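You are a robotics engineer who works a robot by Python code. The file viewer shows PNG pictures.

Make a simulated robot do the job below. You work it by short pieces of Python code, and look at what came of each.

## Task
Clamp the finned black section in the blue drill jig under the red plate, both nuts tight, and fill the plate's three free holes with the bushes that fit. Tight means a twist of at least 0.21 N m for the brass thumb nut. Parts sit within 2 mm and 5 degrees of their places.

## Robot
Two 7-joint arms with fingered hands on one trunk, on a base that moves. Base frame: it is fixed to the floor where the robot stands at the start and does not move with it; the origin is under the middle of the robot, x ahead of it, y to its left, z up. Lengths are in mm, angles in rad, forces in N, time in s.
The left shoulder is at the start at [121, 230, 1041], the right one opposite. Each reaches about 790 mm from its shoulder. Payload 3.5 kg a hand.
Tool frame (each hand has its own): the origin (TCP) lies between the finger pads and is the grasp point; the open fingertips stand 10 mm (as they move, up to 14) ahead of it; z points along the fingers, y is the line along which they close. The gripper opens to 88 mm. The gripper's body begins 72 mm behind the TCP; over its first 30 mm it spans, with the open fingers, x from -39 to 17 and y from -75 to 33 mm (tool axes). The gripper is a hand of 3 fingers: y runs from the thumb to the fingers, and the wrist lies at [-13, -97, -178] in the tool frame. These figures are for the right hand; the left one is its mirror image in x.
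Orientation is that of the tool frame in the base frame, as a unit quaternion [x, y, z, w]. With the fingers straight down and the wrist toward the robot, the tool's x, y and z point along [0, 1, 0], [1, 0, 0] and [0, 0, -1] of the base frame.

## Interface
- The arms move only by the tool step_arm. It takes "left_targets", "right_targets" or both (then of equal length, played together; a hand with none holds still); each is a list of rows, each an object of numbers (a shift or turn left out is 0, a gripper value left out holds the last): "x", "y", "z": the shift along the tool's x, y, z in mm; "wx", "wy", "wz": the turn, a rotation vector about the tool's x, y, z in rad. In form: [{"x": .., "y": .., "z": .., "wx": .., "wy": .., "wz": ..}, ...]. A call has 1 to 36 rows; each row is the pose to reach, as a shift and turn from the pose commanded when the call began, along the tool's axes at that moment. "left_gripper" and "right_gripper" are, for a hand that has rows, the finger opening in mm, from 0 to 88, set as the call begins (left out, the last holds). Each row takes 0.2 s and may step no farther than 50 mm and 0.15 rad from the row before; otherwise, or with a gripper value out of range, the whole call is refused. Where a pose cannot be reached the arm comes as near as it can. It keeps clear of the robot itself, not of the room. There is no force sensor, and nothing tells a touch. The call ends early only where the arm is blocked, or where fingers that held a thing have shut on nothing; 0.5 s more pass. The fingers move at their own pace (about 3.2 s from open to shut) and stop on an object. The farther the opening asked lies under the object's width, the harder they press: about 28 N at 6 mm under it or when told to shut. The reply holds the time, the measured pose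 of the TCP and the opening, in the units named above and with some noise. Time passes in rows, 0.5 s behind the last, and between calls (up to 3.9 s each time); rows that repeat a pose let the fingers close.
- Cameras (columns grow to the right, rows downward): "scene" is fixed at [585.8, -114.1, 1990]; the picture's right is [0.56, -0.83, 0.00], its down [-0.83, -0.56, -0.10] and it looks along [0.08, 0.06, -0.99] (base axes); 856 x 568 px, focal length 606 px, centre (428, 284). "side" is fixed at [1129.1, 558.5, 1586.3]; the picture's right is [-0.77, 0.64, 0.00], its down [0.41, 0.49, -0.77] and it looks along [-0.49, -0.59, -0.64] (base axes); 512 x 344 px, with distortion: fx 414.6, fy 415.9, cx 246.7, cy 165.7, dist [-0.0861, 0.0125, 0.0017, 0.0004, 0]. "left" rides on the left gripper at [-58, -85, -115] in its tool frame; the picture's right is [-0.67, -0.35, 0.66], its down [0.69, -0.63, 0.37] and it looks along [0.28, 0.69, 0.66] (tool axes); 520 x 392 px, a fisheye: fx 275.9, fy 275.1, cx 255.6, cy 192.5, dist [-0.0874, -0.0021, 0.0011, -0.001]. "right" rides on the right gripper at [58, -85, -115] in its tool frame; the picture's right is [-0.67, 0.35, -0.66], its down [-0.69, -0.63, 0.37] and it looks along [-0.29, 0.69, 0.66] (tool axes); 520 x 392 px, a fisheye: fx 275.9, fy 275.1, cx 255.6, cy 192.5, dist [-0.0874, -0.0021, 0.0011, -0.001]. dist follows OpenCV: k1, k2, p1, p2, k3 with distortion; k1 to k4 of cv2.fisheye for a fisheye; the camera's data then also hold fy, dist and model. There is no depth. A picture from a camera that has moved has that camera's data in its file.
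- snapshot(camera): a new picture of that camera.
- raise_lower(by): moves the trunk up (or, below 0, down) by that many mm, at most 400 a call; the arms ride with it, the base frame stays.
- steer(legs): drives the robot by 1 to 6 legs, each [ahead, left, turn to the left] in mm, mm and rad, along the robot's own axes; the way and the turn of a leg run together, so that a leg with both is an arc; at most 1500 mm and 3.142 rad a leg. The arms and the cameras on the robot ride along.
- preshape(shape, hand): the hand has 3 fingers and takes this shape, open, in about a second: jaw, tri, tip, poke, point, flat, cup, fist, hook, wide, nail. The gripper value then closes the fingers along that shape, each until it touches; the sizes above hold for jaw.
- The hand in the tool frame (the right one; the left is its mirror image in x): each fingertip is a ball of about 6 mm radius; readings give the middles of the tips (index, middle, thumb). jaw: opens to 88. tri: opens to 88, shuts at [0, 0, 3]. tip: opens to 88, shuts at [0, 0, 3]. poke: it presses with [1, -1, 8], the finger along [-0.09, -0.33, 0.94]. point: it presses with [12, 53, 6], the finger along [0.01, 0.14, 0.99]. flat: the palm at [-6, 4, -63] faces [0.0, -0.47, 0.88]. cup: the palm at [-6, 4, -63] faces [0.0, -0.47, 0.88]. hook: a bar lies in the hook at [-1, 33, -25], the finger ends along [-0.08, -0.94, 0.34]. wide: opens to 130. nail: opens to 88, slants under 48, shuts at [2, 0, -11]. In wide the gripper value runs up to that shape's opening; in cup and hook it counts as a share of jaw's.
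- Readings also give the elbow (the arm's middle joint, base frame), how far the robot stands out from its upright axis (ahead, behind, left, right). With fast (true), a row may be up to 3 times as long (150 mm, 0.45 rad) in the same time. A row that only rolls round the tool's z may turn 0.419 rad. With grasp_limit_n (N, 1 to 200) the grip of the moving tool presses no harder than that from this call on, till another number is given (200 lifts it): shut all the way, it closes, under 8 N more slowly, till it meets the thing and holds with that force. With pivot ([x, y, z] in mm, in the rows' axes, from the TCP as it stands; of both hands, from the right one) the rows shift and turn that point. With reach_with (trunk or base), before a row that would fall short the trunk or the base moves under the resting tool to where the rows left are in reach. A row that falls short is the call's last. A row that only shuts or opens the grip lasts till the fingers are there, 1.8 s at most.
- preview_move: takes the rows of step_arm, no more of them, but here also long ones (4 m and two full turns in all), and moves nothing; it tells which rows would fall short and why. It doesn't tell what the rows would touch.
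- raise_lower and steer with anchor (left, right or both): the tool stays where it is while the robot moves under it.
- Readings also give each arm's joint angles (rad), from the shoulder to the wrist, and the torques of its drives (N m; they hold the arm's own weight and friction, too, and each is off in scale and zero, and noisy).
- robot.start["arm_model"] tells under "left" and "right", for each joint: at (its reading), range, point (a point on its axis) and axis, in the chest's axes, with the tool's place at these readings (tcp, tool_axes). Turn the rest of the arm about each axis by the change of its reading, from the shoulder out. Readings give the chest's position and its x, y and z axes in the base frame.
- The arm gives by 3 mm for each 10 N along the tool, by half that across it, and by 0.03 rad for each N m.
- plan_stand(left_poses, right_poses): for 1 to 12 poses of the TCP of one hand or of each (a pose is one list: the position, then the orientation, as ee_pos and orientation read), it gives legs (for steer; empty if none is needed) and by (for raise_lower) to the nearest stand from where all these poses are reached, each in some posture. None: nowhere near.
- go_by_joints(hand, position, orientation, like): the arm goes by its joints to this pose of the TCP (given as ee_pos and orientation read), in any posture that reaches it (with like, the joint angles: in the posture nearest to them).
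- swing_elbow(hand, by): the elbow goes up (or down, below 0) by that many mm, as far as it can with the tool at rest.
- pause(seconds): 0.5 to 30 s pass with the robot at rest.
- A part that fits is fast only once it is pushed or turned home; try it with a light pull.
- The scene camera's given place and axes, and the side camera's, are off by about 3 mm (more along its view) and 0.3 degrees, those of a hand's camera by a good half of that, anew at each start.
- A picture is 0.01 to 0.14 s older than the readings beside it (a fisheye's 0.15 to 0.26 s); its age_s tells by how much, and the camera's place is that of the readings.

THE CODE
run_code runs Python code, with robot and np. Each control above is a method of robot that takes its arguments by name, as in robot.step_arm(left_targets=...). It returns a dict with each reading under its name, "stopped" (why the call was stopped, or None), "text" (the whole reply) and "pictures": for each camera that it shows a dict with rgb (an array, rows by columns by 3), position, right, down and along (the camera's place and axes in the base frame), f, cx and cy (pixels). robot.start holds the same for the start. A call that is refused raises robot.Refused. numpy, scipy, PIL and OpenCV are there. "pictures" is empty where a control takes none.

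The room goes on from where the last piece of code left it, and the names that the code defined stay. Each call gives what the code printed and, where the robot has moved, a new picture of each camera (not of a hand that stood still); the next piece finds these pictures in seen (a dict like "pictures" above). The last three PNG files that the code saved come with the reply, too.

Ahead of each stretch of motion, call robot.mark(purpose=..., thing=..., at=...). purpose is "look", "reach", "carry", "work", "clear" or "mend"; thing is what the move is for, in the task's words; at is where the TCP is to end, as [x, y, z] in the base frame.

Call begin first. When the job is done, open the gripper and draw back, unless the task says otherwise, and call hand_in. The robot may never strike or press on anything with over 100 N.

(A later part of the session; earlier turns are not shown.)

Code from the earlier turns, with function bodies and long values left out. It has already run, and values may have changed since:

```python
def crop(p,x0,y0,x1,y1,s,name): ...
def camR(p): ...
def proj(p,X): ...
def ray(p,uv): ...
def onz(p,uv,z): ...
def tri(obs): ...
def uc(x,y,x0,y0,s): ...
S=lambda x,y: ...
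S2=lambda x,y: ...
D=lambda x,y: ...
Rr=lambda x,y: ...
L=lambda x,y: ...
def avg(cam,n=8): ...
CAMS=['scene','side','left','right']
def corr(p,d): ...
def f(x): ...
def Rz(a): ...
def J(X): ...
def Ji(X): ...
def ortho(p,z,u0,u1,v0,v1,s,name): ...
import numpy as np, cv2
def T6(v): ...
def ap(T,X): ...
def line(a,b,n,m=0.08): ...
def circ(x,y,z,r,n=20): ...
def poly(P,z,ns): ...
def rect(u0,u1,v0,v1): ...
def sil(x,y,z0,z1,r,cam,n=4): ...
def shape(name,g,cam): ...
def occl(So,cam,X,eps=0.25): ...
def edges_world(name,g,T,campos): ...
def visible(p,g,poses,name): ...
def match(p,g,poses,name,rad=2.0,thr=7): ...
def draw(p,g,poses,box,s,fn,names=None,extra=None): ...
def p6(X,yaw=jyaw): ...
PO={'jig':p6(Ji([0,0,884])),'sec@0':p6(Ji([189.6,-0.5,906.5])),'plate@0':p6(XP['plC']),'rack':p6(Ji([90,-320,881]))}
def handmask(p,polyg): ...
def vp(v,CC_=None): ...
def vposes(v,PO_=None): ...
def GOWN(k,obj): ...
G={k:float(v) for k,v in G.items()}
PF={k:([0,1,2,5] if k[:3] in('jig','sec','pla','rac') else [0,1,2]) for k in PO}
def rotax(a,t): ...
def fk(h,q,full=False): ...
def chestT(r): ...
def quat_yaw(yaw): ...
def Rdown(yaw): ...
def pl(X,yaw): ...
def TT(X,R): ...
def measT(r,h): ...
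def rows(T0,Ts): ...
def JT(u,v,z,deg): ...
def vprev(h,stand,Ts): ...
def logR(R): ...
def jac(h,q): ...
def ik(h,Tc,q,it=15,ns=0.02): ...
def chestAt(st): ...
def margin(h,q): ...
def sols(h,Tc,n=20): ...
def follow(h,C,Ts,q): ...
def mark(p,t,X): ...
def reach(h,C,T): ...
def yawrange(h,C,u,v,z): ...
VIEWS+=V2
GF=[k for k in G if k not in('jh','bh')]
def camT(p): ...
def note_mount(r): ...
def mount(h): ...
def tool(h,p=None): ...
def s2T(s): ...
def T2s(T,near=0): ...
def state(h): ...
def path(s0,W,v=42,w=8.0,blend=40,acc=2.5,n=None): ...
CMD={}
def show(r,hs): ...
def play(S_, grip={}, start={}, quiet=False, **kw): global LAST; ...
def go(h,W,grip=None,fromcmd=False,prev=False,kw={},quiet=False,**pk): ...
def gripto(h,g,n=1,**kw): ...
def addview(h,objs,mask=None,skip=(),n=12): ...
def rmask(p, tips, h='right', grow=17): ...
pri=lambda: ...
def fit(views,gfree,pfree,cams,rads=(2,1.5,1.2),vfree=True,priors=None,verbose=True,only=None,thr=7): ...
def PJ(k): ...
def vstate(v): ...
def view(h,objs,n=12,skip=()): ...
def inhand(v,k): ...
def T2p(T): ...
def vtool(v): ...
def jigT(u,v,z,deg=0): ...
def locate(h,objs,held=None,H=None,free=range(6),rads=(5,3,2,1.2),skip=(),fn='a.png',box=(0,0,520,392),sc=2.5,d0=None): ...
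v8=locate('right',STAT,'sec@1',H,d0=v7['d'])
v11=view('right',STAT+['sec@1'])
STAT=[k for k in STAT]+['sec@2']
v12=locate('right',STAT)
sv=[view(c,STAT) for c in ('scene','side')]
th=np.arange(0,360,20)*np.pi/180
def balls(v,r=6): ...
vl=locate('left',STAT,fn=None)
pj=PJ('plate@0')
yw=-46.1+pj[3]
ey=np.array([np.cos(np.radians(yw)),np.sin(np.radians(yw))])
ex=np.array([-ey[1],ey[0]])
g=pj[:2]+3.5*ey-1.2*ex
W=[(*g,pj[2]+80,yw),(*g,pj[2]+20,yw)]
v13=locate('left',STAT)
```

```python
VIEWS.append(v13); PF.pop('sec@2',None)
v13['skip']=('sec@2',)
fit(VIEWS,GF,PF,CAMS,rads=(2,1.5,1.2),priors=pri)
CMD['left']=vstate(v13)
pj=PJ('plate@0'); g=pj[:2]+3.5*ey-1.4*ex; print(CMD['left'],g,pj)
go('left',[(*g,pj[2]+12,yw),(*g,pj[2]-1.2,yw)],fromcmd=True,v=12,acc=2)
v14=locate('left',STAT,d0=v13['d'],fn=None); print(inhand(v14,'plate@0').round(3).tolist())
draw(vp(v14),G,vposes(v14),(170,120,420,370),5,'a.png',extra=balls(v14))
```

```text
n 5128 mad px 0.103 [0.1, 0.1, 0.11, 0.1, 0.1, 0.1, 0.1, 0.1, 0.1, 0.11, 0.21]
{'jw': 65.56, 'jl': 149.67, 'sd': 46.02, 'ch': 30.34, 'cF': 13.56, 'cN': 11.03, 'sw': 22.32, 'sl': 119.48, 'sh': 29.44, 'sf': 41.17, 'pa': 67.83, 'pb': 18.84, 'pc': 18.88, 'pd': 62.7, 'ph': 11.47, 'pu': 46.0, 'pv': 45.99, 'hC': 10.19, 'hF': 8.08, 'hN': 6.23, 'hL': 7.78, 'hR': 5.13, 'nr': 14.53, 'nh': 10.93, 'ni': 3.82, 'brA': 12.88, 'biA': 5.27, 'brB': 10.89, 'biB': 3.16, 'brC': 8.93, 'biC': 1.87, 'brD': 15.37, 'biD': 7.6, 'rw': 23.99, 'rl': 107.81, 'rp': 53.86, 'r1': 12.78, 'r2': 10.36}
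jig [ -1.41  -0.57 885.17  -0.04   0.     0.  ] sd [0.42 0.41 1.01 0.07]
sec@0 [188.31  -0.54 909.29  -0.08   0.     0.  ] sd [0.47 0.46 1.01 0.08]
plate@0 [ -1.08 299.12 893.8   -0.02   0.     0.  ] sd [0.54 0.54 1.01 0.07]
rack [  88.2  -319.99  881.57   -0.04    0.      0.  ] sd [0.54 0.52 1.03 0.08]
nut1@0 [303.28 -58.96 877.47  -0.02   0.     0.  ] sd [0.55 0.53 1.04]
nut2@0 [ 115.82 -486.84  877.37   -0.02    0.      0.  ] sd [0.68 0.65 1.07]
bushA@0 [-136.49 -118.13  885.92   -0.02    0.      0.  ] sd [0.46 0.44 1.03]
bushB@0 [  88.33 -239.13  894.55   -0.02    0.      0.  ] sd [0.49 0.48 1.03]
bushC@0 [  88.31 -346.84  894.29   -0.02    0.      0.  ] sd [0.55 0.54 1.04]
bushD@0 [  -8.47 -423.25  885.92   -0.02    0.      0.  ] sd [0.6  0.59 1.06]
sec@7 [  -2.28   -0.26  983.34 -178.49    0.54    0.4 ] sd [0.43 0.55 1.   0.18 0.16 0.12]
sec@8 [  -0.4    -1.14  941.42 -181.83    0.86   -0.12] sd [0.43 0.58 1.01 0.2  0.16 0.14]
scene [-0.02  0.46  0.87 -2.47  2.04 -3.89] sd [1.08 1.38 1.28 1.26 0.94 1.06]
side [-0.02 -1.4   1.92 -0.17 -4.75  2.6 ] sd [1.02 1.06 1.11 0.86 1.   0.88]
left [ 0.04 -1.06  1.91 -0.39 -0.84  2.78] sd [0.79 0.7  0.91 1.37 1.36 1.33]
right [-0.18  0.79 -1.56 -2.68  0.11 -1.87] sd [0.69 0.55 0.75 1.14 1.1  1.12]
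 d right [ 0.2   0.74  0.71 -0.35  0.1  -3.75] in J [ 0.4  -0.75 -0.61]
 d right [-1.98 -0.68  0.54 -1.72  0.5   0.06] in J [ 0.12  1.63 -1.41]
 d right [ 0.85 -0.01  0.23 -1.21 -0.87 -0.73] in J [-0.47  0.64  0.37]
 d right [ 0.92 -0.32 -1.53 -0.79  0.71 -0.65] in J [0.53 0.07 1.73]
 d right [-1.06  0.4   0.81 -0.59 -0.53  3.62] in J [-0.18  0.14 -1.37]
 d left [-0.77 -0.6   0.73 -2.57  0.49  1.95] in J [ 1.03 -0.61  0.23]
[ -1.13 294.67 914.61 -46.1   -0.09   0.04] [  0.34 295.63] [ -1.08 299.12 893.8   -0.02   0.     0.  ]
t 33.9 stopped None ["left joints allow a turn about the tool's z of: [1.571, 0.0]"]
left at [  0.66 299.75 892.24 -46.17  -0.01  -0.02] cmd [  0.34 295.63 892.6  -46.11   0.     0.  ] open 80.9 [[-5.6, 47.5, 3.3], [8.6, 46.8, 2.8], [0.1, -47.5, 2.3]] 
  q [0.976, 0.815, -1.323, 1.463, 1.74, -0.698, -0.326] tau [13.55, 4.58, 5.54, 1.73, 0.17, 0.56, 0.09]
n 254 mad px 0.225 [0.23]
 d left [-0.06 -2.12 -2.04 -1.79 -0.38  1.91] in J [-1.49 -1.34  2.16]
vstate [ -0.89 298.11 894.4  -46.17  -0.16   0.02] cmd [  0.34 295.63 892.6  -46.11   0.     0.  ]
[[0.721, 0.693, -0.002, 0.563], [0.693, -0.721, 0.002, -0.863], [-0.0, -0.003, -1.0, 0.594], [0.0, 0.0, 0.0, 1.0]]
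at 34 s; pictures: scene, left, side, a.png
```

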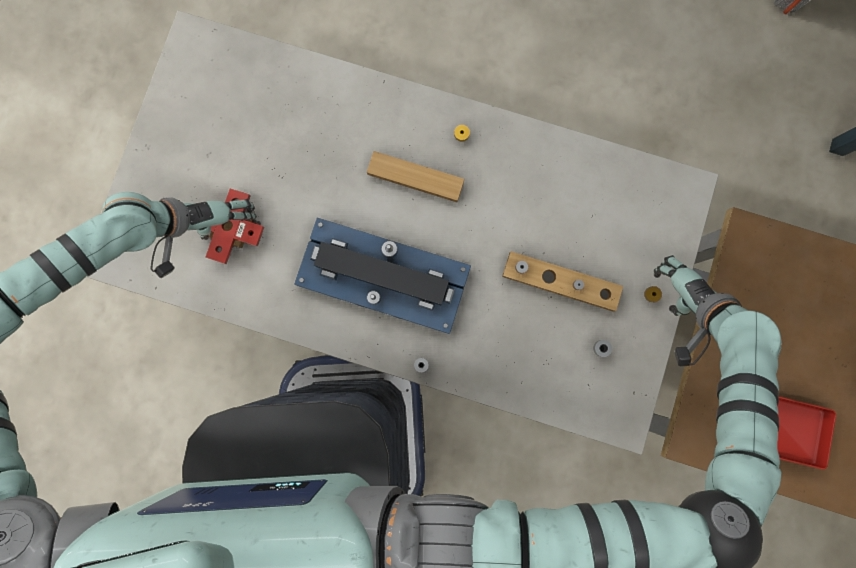

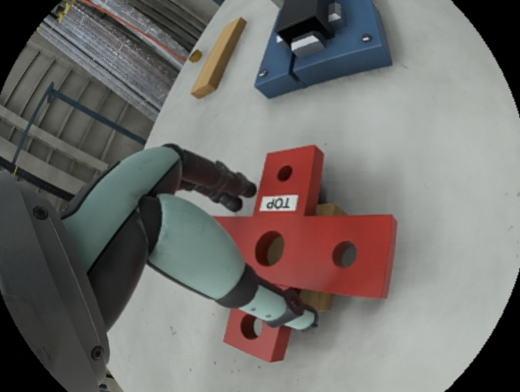

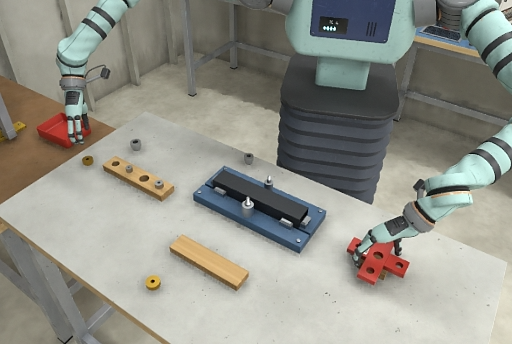

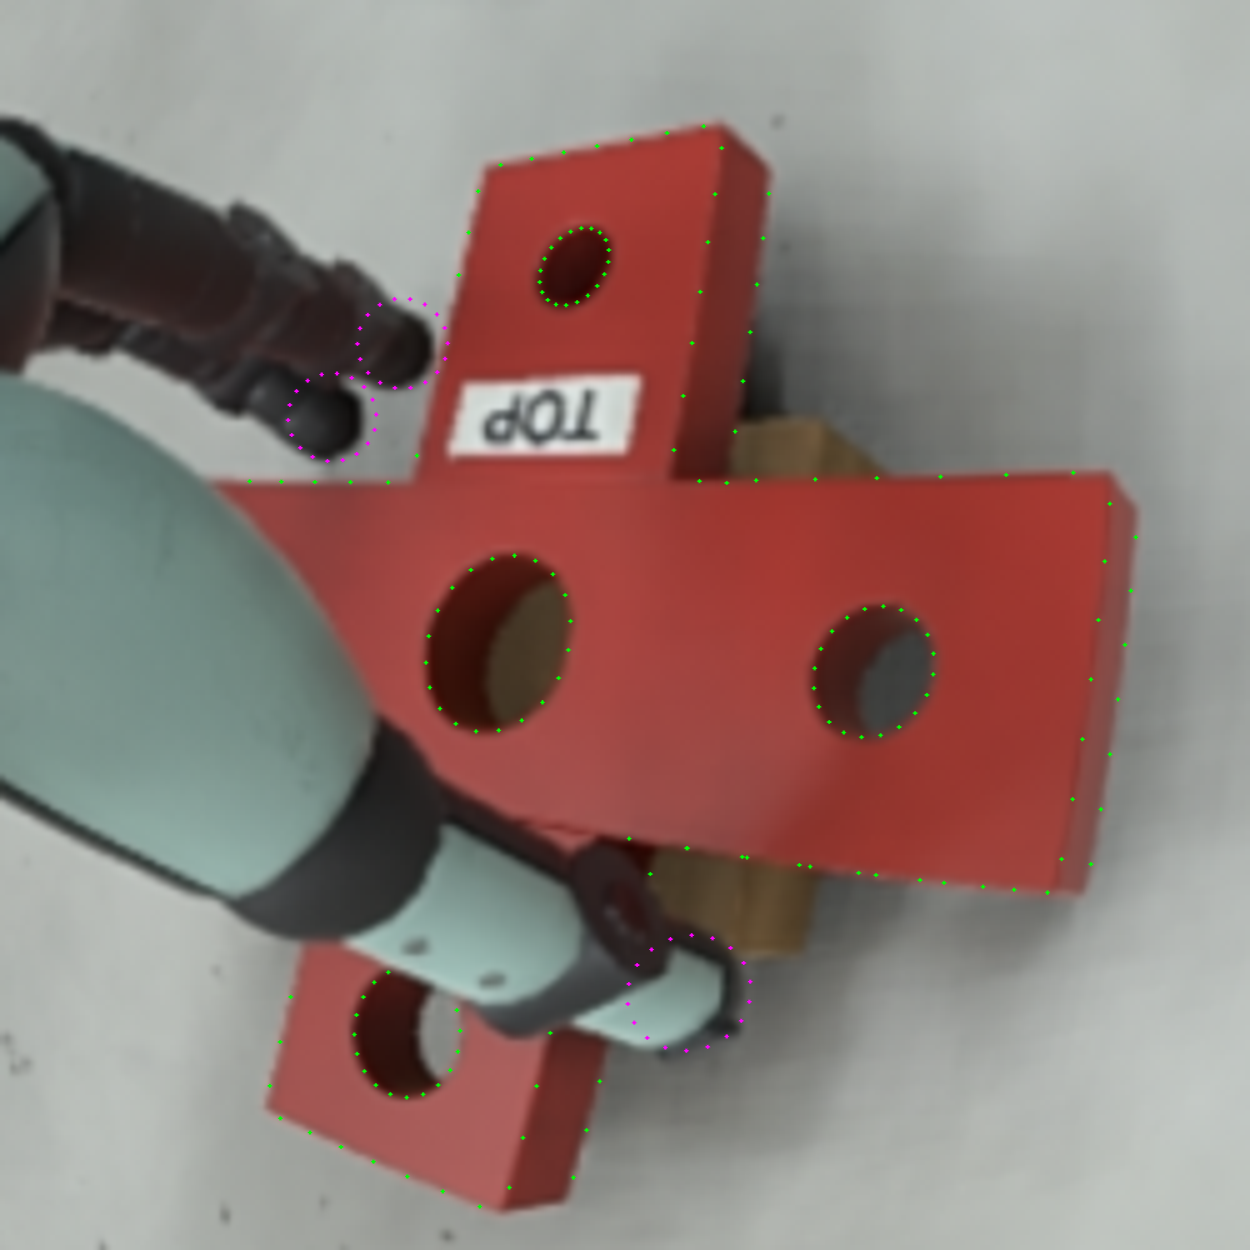

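```python
CMD['left']=vstate(v14); s=np.r_[g,pj[2]-1.6,yw,0,0]
play({'left':[s]*6},{'left':0},{'left':CMD['left']})
STAT=[k for k in STAT if k!='plate@0']
v15=view('left',STAT+['plate@0']); v15['d']=v14['d'].copy(); fit([v15],[],{},[],rads=(5,3,2),verbose=False)
PO['plate@1']=PO['plate@0'].copy(); v15['objs']=STAT+['plate@1']; fit([v15],[],{'plate@1':range(6)},[],rads=(3,2,1.2)); print(vstate(v15))
print(inhand(v15,'plate@1').round(3).tolist())
draw(vp(v15),G,vposes(v15),(170,120,420,370),5,'a.png',extra=balls(v15))
```

```text
t 35.6 stopped None ["left joints allow a turn about the tool's z of: [1.571, 0.0]"]
left at [  0.67 295.2  890.94 -46.2    0.04   0.14] cmd [  0.34 295.63 892.2  -46.11   0.     0.  ] open 49.8 [[-2.2, 31.9, 2.5], [7.0, 37.9, 3.3], [-0.8, -33.2, 2.6]] 
  q [0.976, 0.808, -1.325, 1.457, 1.733, -0.696, -0.323] tau [13.46, 4.23, 5.97, 1.69, 0.33, 0.55, 0.05]
n 241 mad px 0.203 [0.2]
plate@1 [ -1.17 297.25 894.56  -0.83   0.17   0.04] sd [0.32 0.37 0.43 0.14 0.18 0.08]
 d left [ 0.57  0.78 -1.96  0.4   1.87  1.17] in J [-1.71  1.2   0.64]
[ -0.86 296.51 891.73 -46.1    0.     0.07]
[[0.711, 0.704, -0.002, 0.29], [0.704, -0.711, 0.002, -0.752], [-0.001, -0.003, -1.0, -2.83], [0.0, 0.0, 0.0, 1.0]]
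at 36 s; pictures: scene, left, side, a.png
```

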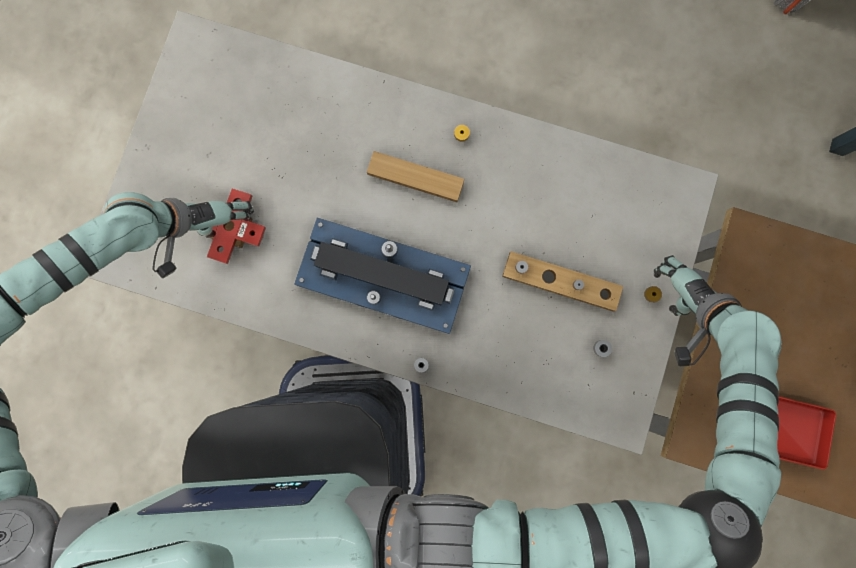

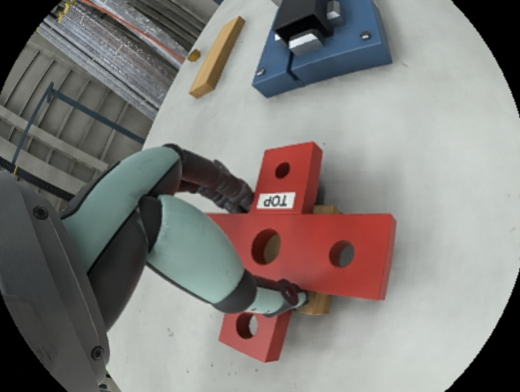

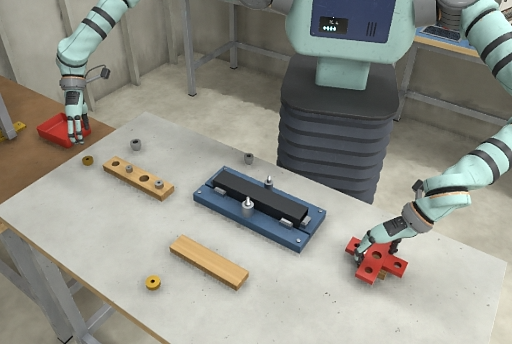

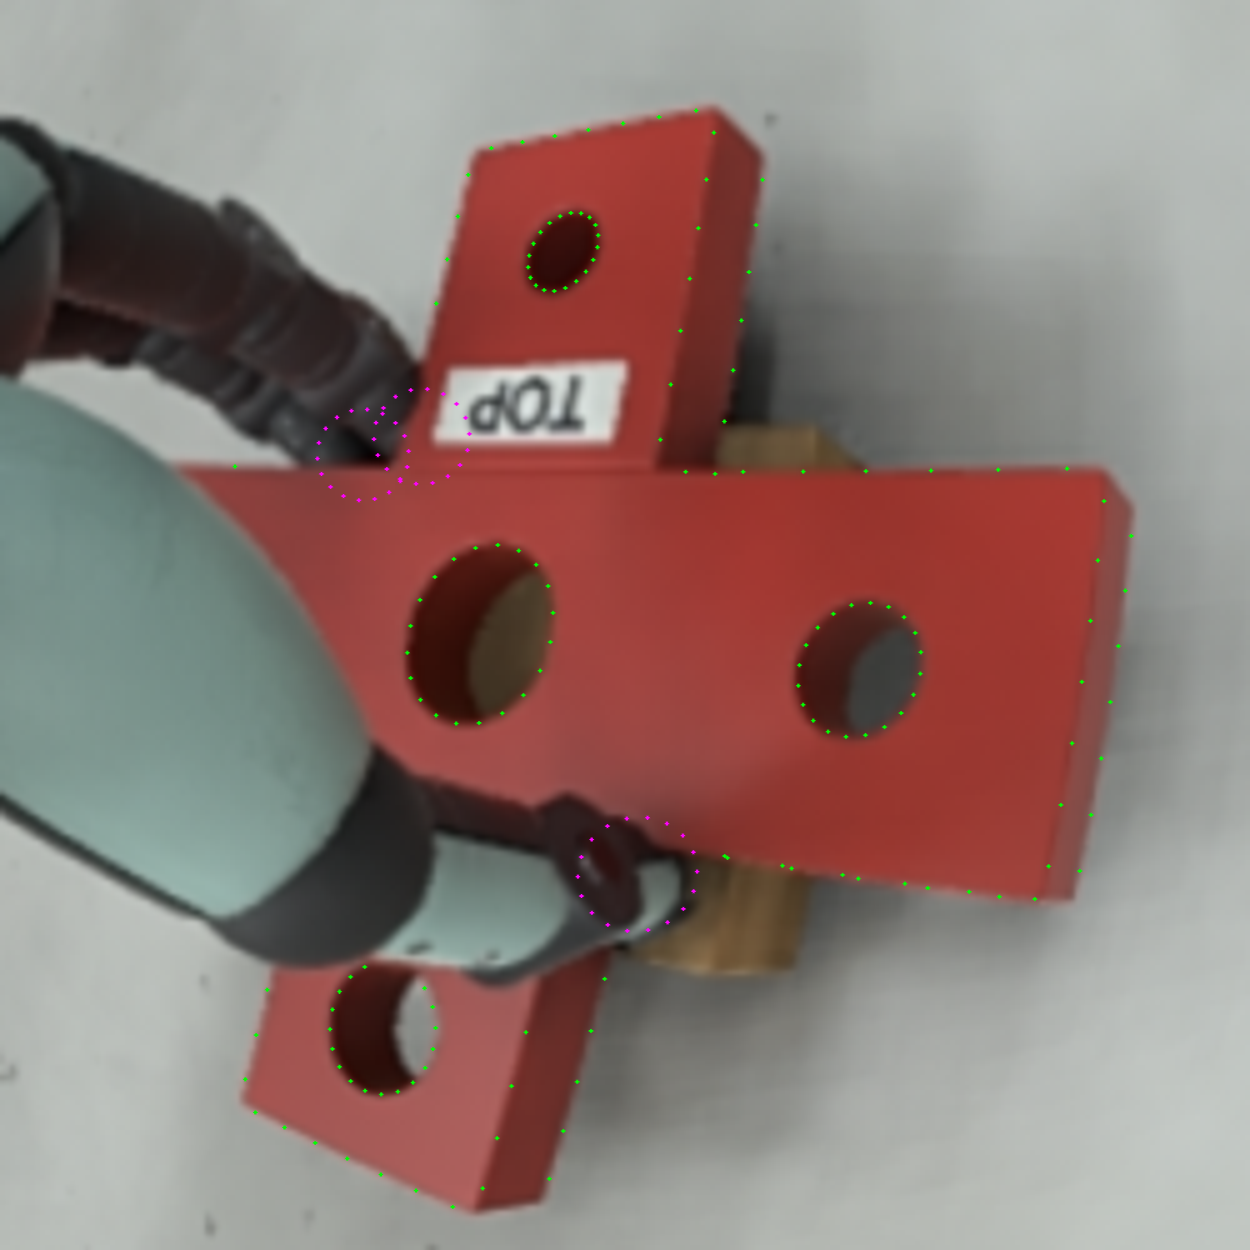

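```python
H=inhand(v15,'plate@1')
mark('carry','red plate',Ji([-1,-1,925]))
s=CMD['left']+[0,0,30,0,0,0]
go('left',[s],fromcmd=True,v=16,acc=2)
v16=locate('left',STAT,'plate@1',H,d0=v15['d']); print(inhand(v16,'plate@1').round(3).tolist())
```

```text
t 36.7 stopped None ["left joints allow a turn about the tool's z of: [1.92, -0.175]"]
left at [  2.72 295.57 919.79 -46.08   0.01   0.01] cmd [  0.34 295.63 922.2  -46.11   0.     0.  ] open 48.8 [[-3.0, 32.0, 3.2], [7.7, 38.3, 3.1], [-0.8, -33.2, 2.6]] 
  q [1.038, 0.86, -1.347, 1.536, 1.745, -0.712, -0.248] tau [14.71, 4.68, 6.42, 1.34, 0.3, 0.64, 0.11]
n 271 mad px 0.203 [0.2]
plate@1 [  0.66 295.34 923.66  -0.01  -0.    -0.61] sd [0.3  0.29 0.42 0.14 0.18 0.08]
 d left [ 0.81 -0.95 -2.   -1.56  0.27  0.67] in J [-2.02 -0.45  1.14]
vstate [  0.73 294.89 921.   -46.11  -0.09  -0.02] cmd [  0.34 295.63 922.2  -46.11   0.     0.  ]
[[0.72, 0.693, -0.008, 0.258], [0.693, -0.721, -0.006, -0.374], [-0.01, -0.001, -1.0, -2.662], [0.0, 0.0, 0.0, 1.0]]
at 37 s; pictures: scene, left, side, a.png
```

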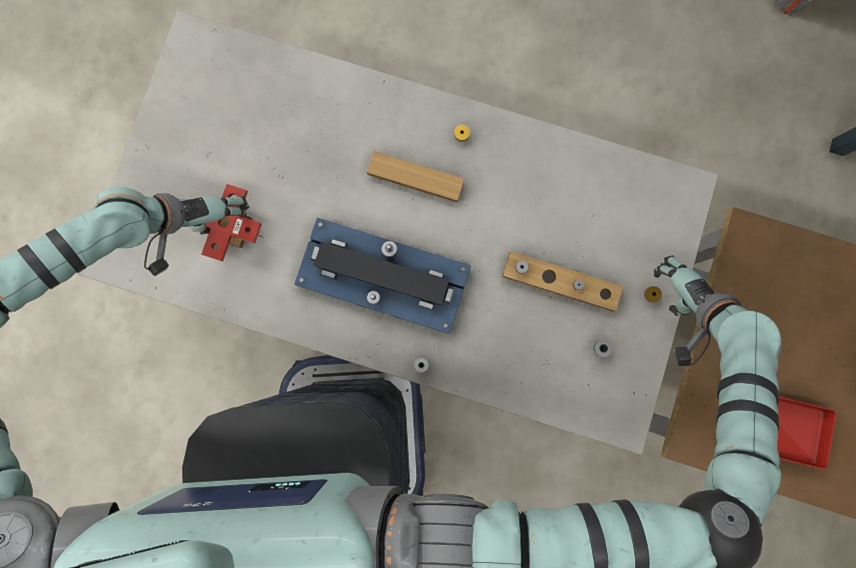

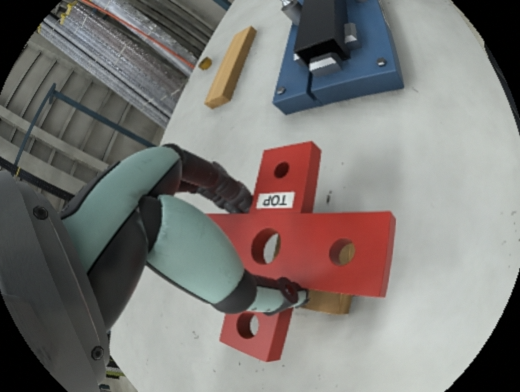

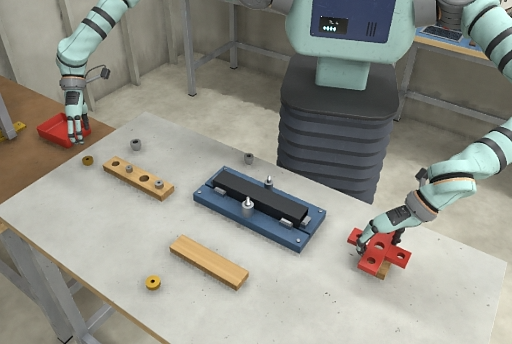

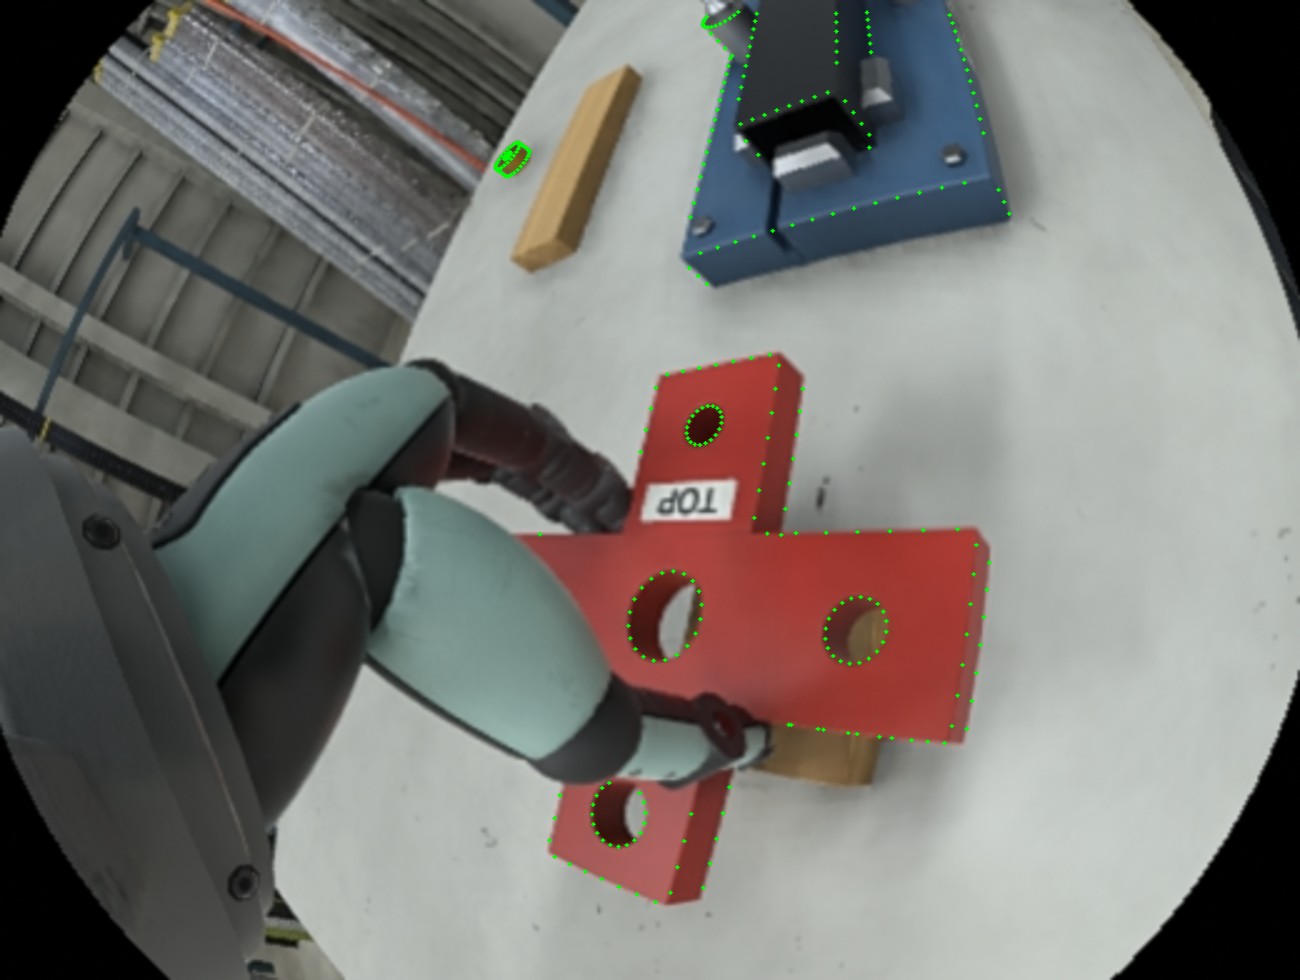

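```python
H=inhand(v16,'plate@1')
s=T2s(jigT(0,0,71)@np.linalg.inv(H),-45); print(s)
W=[(0,270,985,yw),s+[0,5,32,0,0,0],s]
go('left',W,fromcmd=True,v=38,blend=40,acc=3)
v17=locate('left',STAT,'plate@1',H,rads=(3,2,1.2)); print(inhand(v17,'plate@1').round(3).tolist(),PJ('jig'))
```

```text
[ -1.36  -1.02 953.5  -46.14  -0.08   0.59]
t 39.4 stopped None ["left joints allow a turn about the tool's z of: [1.396, -1.571]"]
left at [ -0.81   0.2  950.85 -45.95   0.32   0.25] cmd [ -1.36  -1.02 953.5  -46.14  -0.08   0.59] open 49.1 [[-5.2, 33.2, 3.8], [7.4, 37.9, 3.0], [0.6, -32.9, 3.1]] 
  q [1.243, 0.236, -1.443, 1.55, 1.147, -0.97, 0.812] tau [13.39, 1.11, 7.01, 2.22, -0.14, 0.63, 0.1]
n 434 mad px 0.191 [0.19]
plate@1 [ -3.86  -0.93 956.99  -2.     0.7    0.88] sd [0.14 0.16 0.21 0.1  0.17 0.06]
 d left [-0.69 -3.32 -3.28  1.57 -3.67  0.07] in J [-1.93 -1.97  3.83]
vstate [ -3.18  -1.64 954.28 -45.96   0.39   0.47] cmd [ -1.36  -1.02 953.5  -46.14  -0.08   0.59]
[[0.694, 0.72, 0.001, 0.004], [0.72, -0.694, 0.009, -1.021], [0.007, -0.005, -1.0, -2.7], [0.0, 0.0, 0.0, 1.0]] [ -1.41  -0.57 885.17  -0.04   0.     0.  ]
at 39 s; pictures: scene, left, side, a.png
```

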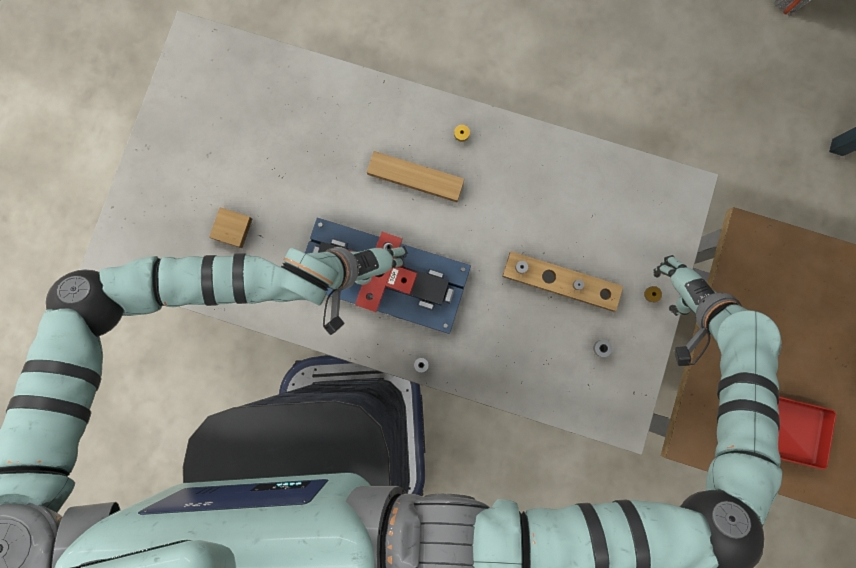

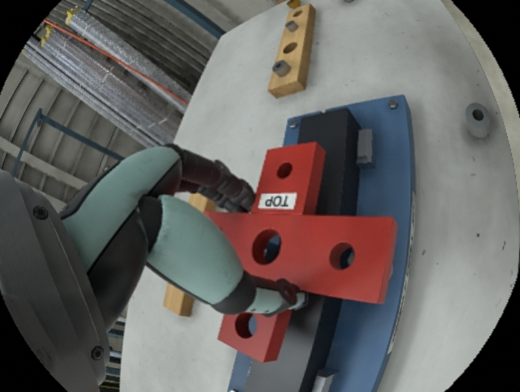

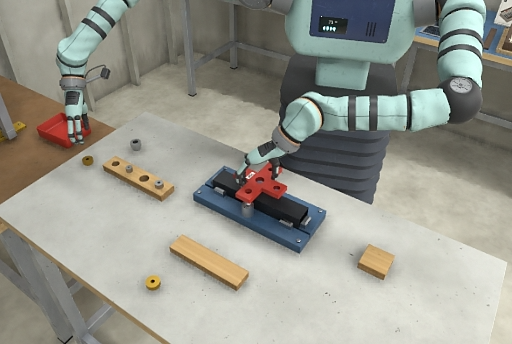

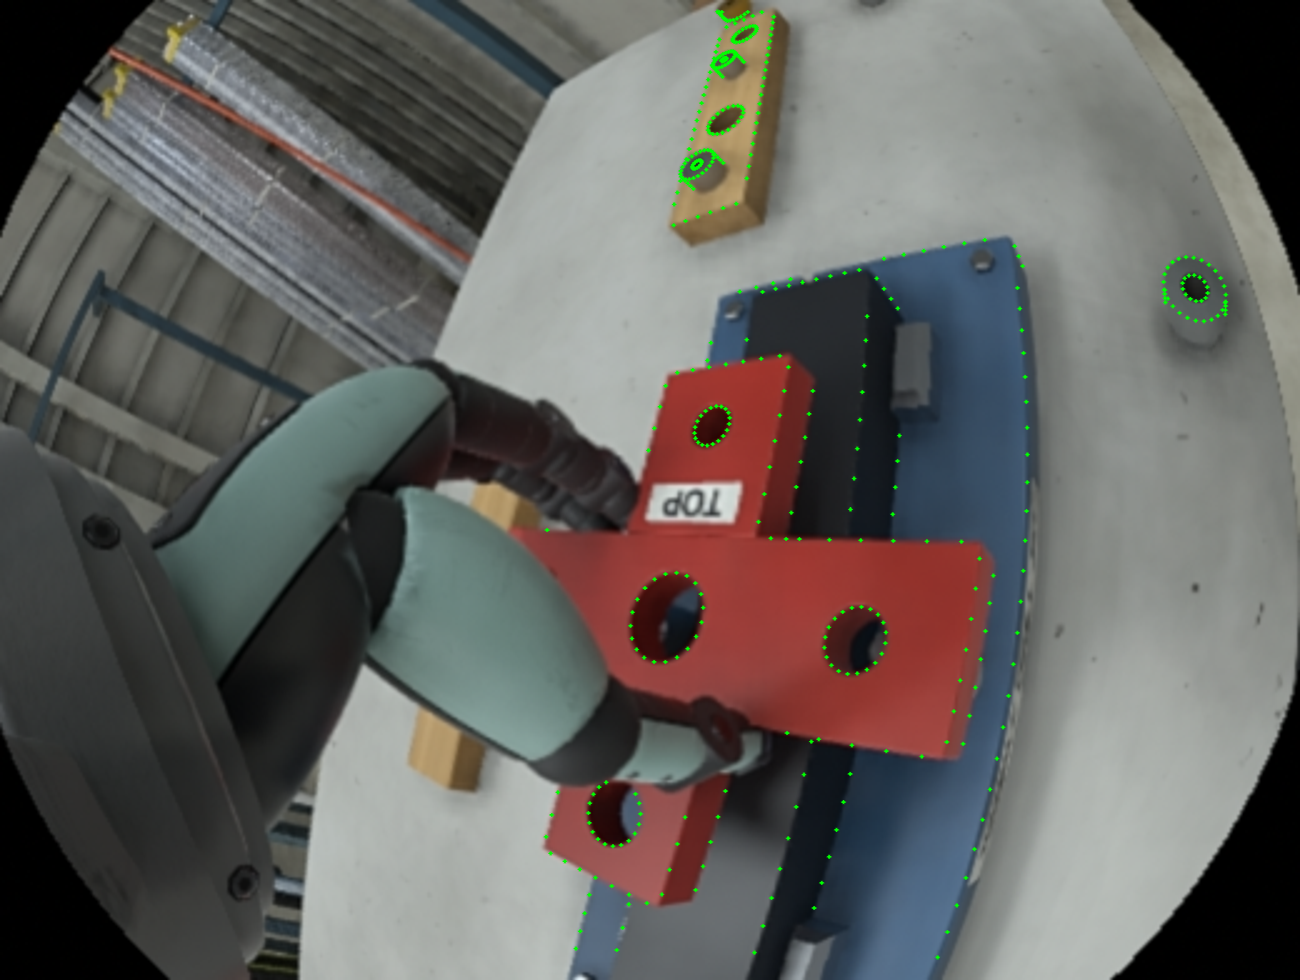

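```python
H=inhand(v17,'plate@1'); CMD['left']=vstate(v17)
s=T2s(jigT(0,0,65.5,-0.6)@np.linalg.inv(H),-45); print(s)
play({'left':[s+[0,0,3,0,0,0],s]},{},{'left':CMD['left']})
v18=locate('left',STAT,'plate@1',H,rads=(3,2,1.2),d0=v17['d']); print(inhand(v18,'plate@1').round(3).tolist(),PJ('jig'))
```

```text
[ -0.66  -1.3  947.98 -44.61  -0.3   -0.42]
t 40.3 stopped None ["left joints allow a turn about the tool's z of: [1.396, -1.396]"]
left at [  1.11  -0.74 943.49 -44.89  -0.35  -0.32] cmd [ -0.66  -1.3  947.98 -44.61  -0.3   -0.42] open 49.2 [[-5.2, 33.2, 3.8], [8.2, 37.8, 3.2], [0.3, -34.0, 3.1]] 
  q [1.218, 0.232, -1.443, 1.536, 1.098, -0.949, 0.822] tau [13.5, 1.15, 6.82, 2.47, -0.09, 0.61, 0.11]
n 421 mad px 0.193 [0.19]
plate@1 [ -1.11  -0.   948.32  -0.99  -0.18   0.1 ] sd [0.13 0.18 0.19 0.1  0.17 0.06]
 d left [-0.3  -0.52 -2.53 -2.22  0.55  0.7 ] in J [-1.57  0.32  2.05]
vstate [ -0.38  -0.73 945.66 -44.93  -0.47  -0.37] cmd [ -0.66  -1.3  947.98 -44.61  -0.3   -0.42]
[[0.694, 0.72, 0.002, 0.002], [0.72, -0.694, 0.009, -1.005], [0.008, -0.005, -1.0, -2.672], [0.0, 0.0, 0.0, 1.0]] [ -1.41  -0.57 885.17  -0.04   0.     0.  ]
at 40 s; pictures: scene, left, side, a.png
```

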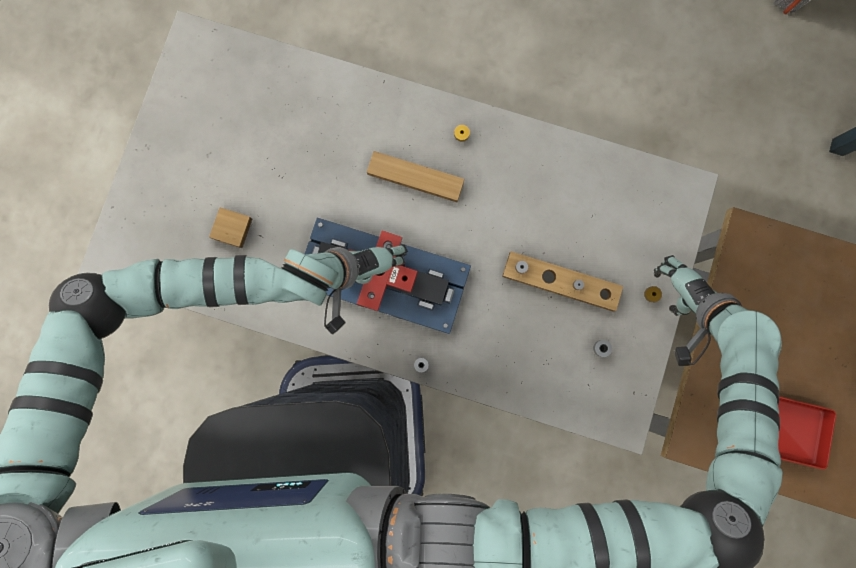

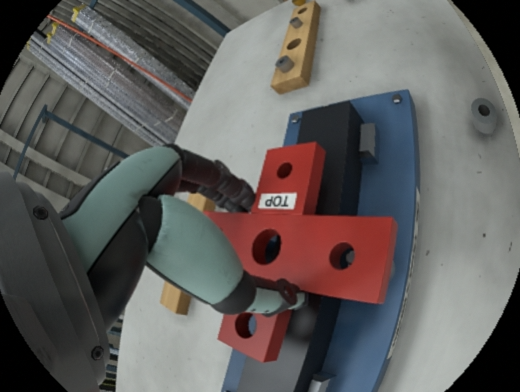

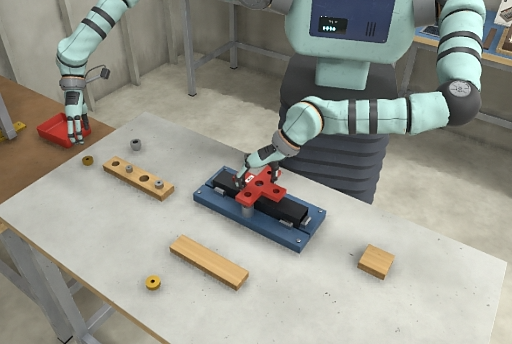

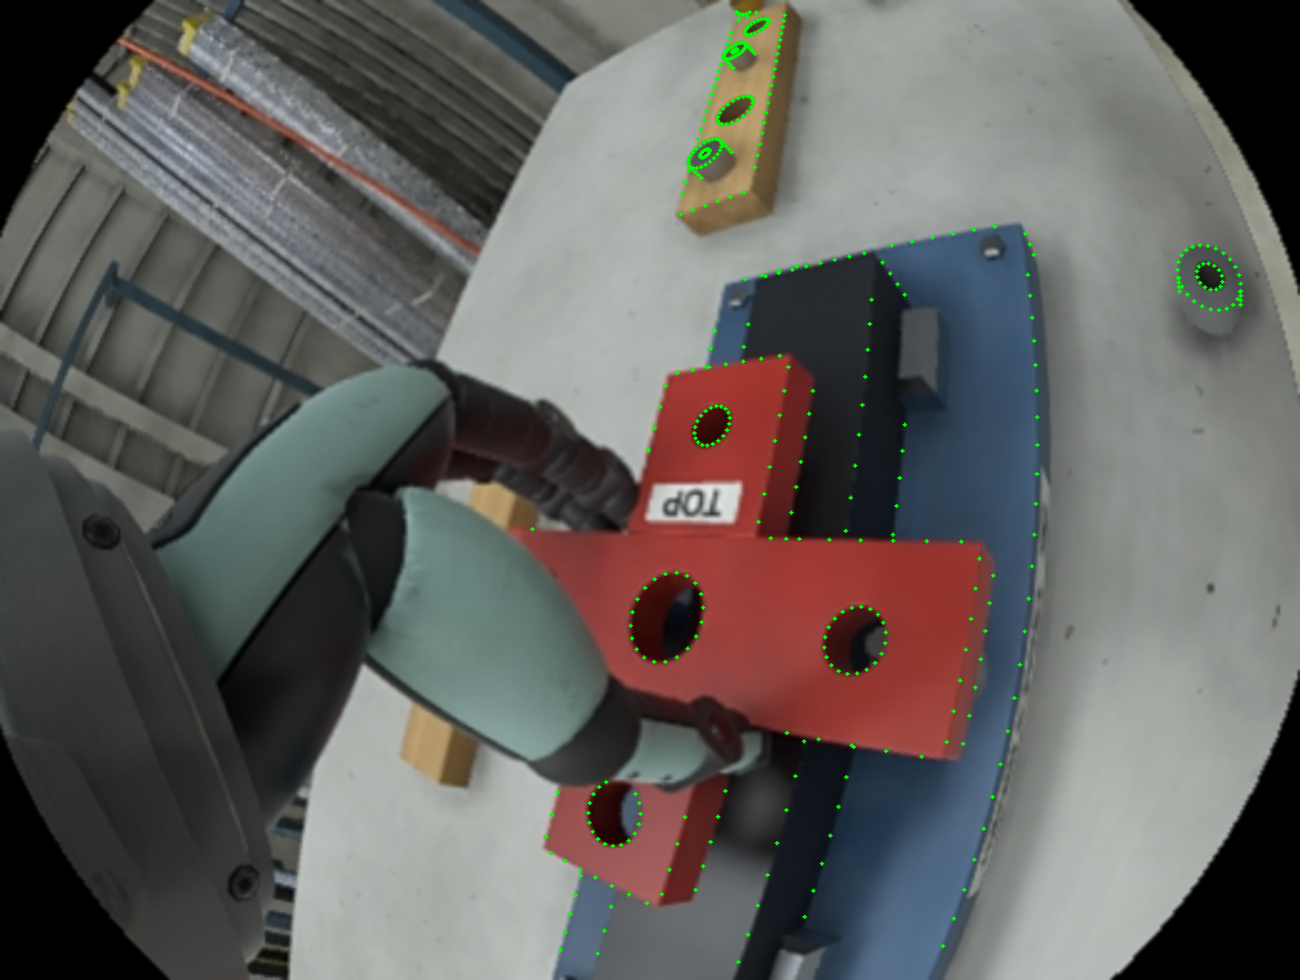

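```python
H=inhand(v18,'plate@1'); CMD['left']=vstate(v18)
s=T2s(jigT(0,0,42,-0.1)@np.linalg.inv(H),-45); print(s)
play({'left':[s+[0,0,z,0,0,0] for z in (19.5,16,12,8,4.5,2,0)]},{},{'left':CMD['left']})
v19=locate('left',STAT,'plate@1',H,rads=(3,2,1.2),d0=v18['d']); print(inhand(v19,'plate@1').round(3).tolist(),PJ('jig'))
```

```text
[ -0.66  -1.28 924.5  -44.09  -0.28  -0.47]
t 42.1 stopped None ["left joints allow a turn about the tool's z of: [1.396, -1.396]"]
left at [ -0.07  -1.08 923.45 -44.    -0.28  -0.2 ] cmd [ -0.66  -1.28 924.5  -44.09  -0.28  -0.47] open 49.2 [[-5.2, 33.2, 3.8], [8.2, 37.8, 3.2], [0.3, -34.0, 3.1]] 
  q [1.18, 0.208, -1.457, 1.492, 1.052, -0.927, 0.824] tau [12.4, 0.84, 5.37, 1.84, 0.05, 0.4, 0.0]
n 395 mad px 0.166 [0.17]
plate@1 [ -1.51  -0.88 927.88   0.5    0.06  -0.13] sd [0.12 0.15 0.15 0.11 0.19 0.06]
 d left [ 0.04 -1.15 -1.39 -0.23  2.33  0.92] in J [-1.03 -0.69  1.32]
vstate [ -0.85  -1.73 924.98 -43.92  -0.33  -0.31] cmd [ -0.66  -1.28 924.5  -44.09  -0.28  -0.47]
[[0.7, 0.714, -0.003, 0.155], [0.714, -0.7, 0.007, -1.045], [0.003, -0.007, -1.0, -2.911], [0.0, 0.0, 0.0, 1.0]] [ -1.41  -0.57 885.17  -0.04   0.     0.  ]
at 42 s; pictures: scene, left, side, a.png
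```

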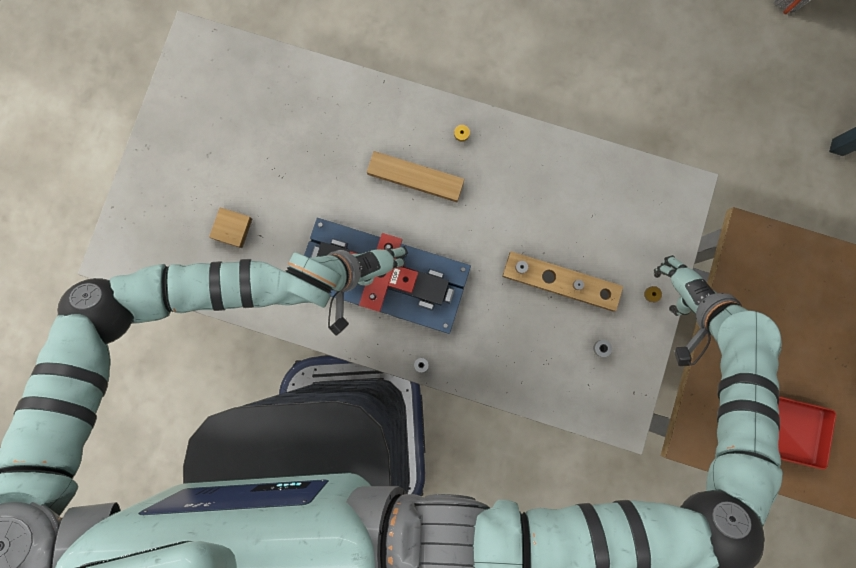

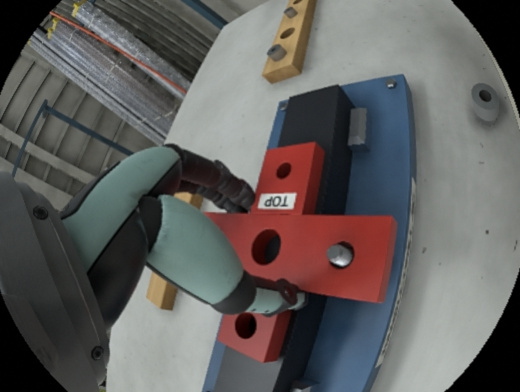

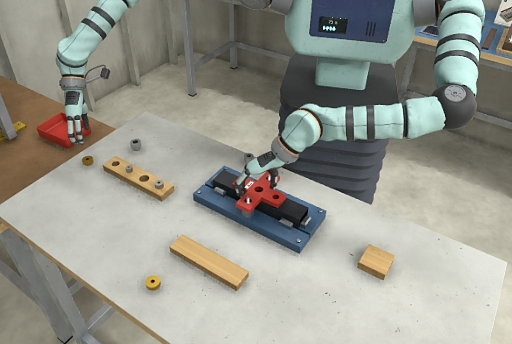

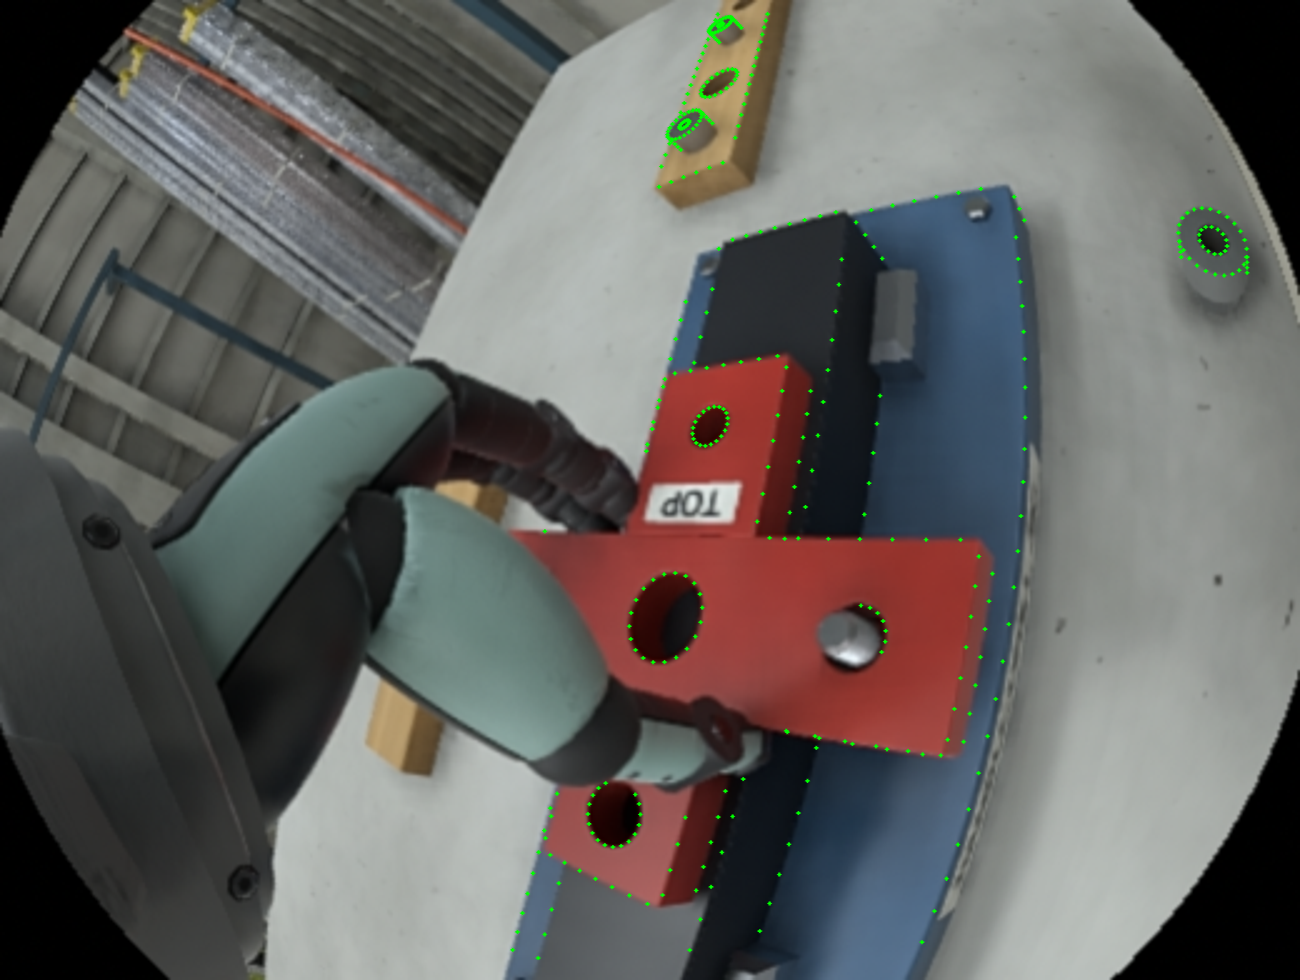

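```python
W=[CMD['left']+[0,0,55,0,0,0],(-20,250,960,-70)]
mark('clear','red plate',Ji(W[-1][:3]))
gripto('left',76)
go('left',W,fromcmd=True,blend=25)
PO['plate@2']=T2p(jigT(0,0,42.3)); STAT+=['plate@2']
v20=locate('left',STAT,skip=('plate@2',)); v20['skip']=()
sv=[view(c,STAT) for c in ('scene','side')]
fit(sv+[v20],[],{'plate@2':range(6),'sec@2':[0,1,2,5]},[])
fit(sv+[v20],[],{'plate@2':[0,1,2,5]},[])
draw(vp(sv[1]),G,vposes(sv[1]),(180,150,340,260),8,'b.png')
```

```text
t 43.6 stopped None ["left joints allow a turn about the tool's z of: [1.396, -1.396]"]
left at [  1.56  -1.03 921.76 -43.93  -0.43  -0.29] cmd [ -0.66  -1.28 924.5  -44.09  -0.28  -0.47] open 79.0 [[-4.6, 41.3, 4.7], [8.3, 46.8, 3.6], [0.4, -45.1, 1.4]] 
  q [1.176, 0.208, -1.459, 1.491, 1.045, -0.923, 0.822] tau [12.64, 1.13, 5.81, 2.2, 0.01, 0.44, 0.03]
t 45.9 stopped None ["left joints allow a turn about the tool's z of: [3.665, -0.349]"]
left at [-15.57 251.2  957.99 -69.77   0.1    0.22] cmd [-20. 250. 960. -70.   0.   0.] open 77.2 [[-5.2, 40.3, 4.8], [8.7, 44.1, 2.8], [0.4, -45.1, 1.4]] 
  q [1.114, 0.824, -1.321, 1.564, 2.072, -0.96, -0.604] tau [13.59, 4.73, 5.66, 1.8, 0.29, 0.42, 0.08]
n 358 mad px 0.192 [0.19]
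 d left [-0.7  -1.56 -1.45 -3.95  5.06  8.52] in J [-0.87 -0.56  1.99]
vstate [-16.25 249.96 960.47 -69.49  -0.44   0.27] cmd [-20. 250. 960. -70.   0.   0.]
n 2007 mad px 0.11 [0.11, 0.1, 0.2]
plate@2 [ -1.06  -0.04 927.36   0.46  -0.14  -0.15] sd [0.06 0.07 0.1  0.1  0.1  0.07]
sec@2 [  -1.49    0.04  915.37 -179.71    0.      0.  ] sd [0.11 0.13 0.18 0.07]
 d left [ 0.12 -3.71 -1.41 -1.34  7.27  7.68] in J [-2.38 -2.28  2.21]
n 2010 mad px 0.105 [0.1, 0.1, 0.19]
plate@2 [ -1.06  -0.06 927.5    0.46  -0.14  -0.15] sd [0.06 0.07 0.09 0.07]
 d left [ 0.04 -4.29 -0.75 -1.18  7.49  7.28] in J [-2.24 -3.14  2.04]
at 46 s; pictures: scene, left, side, a.png, b.png
```

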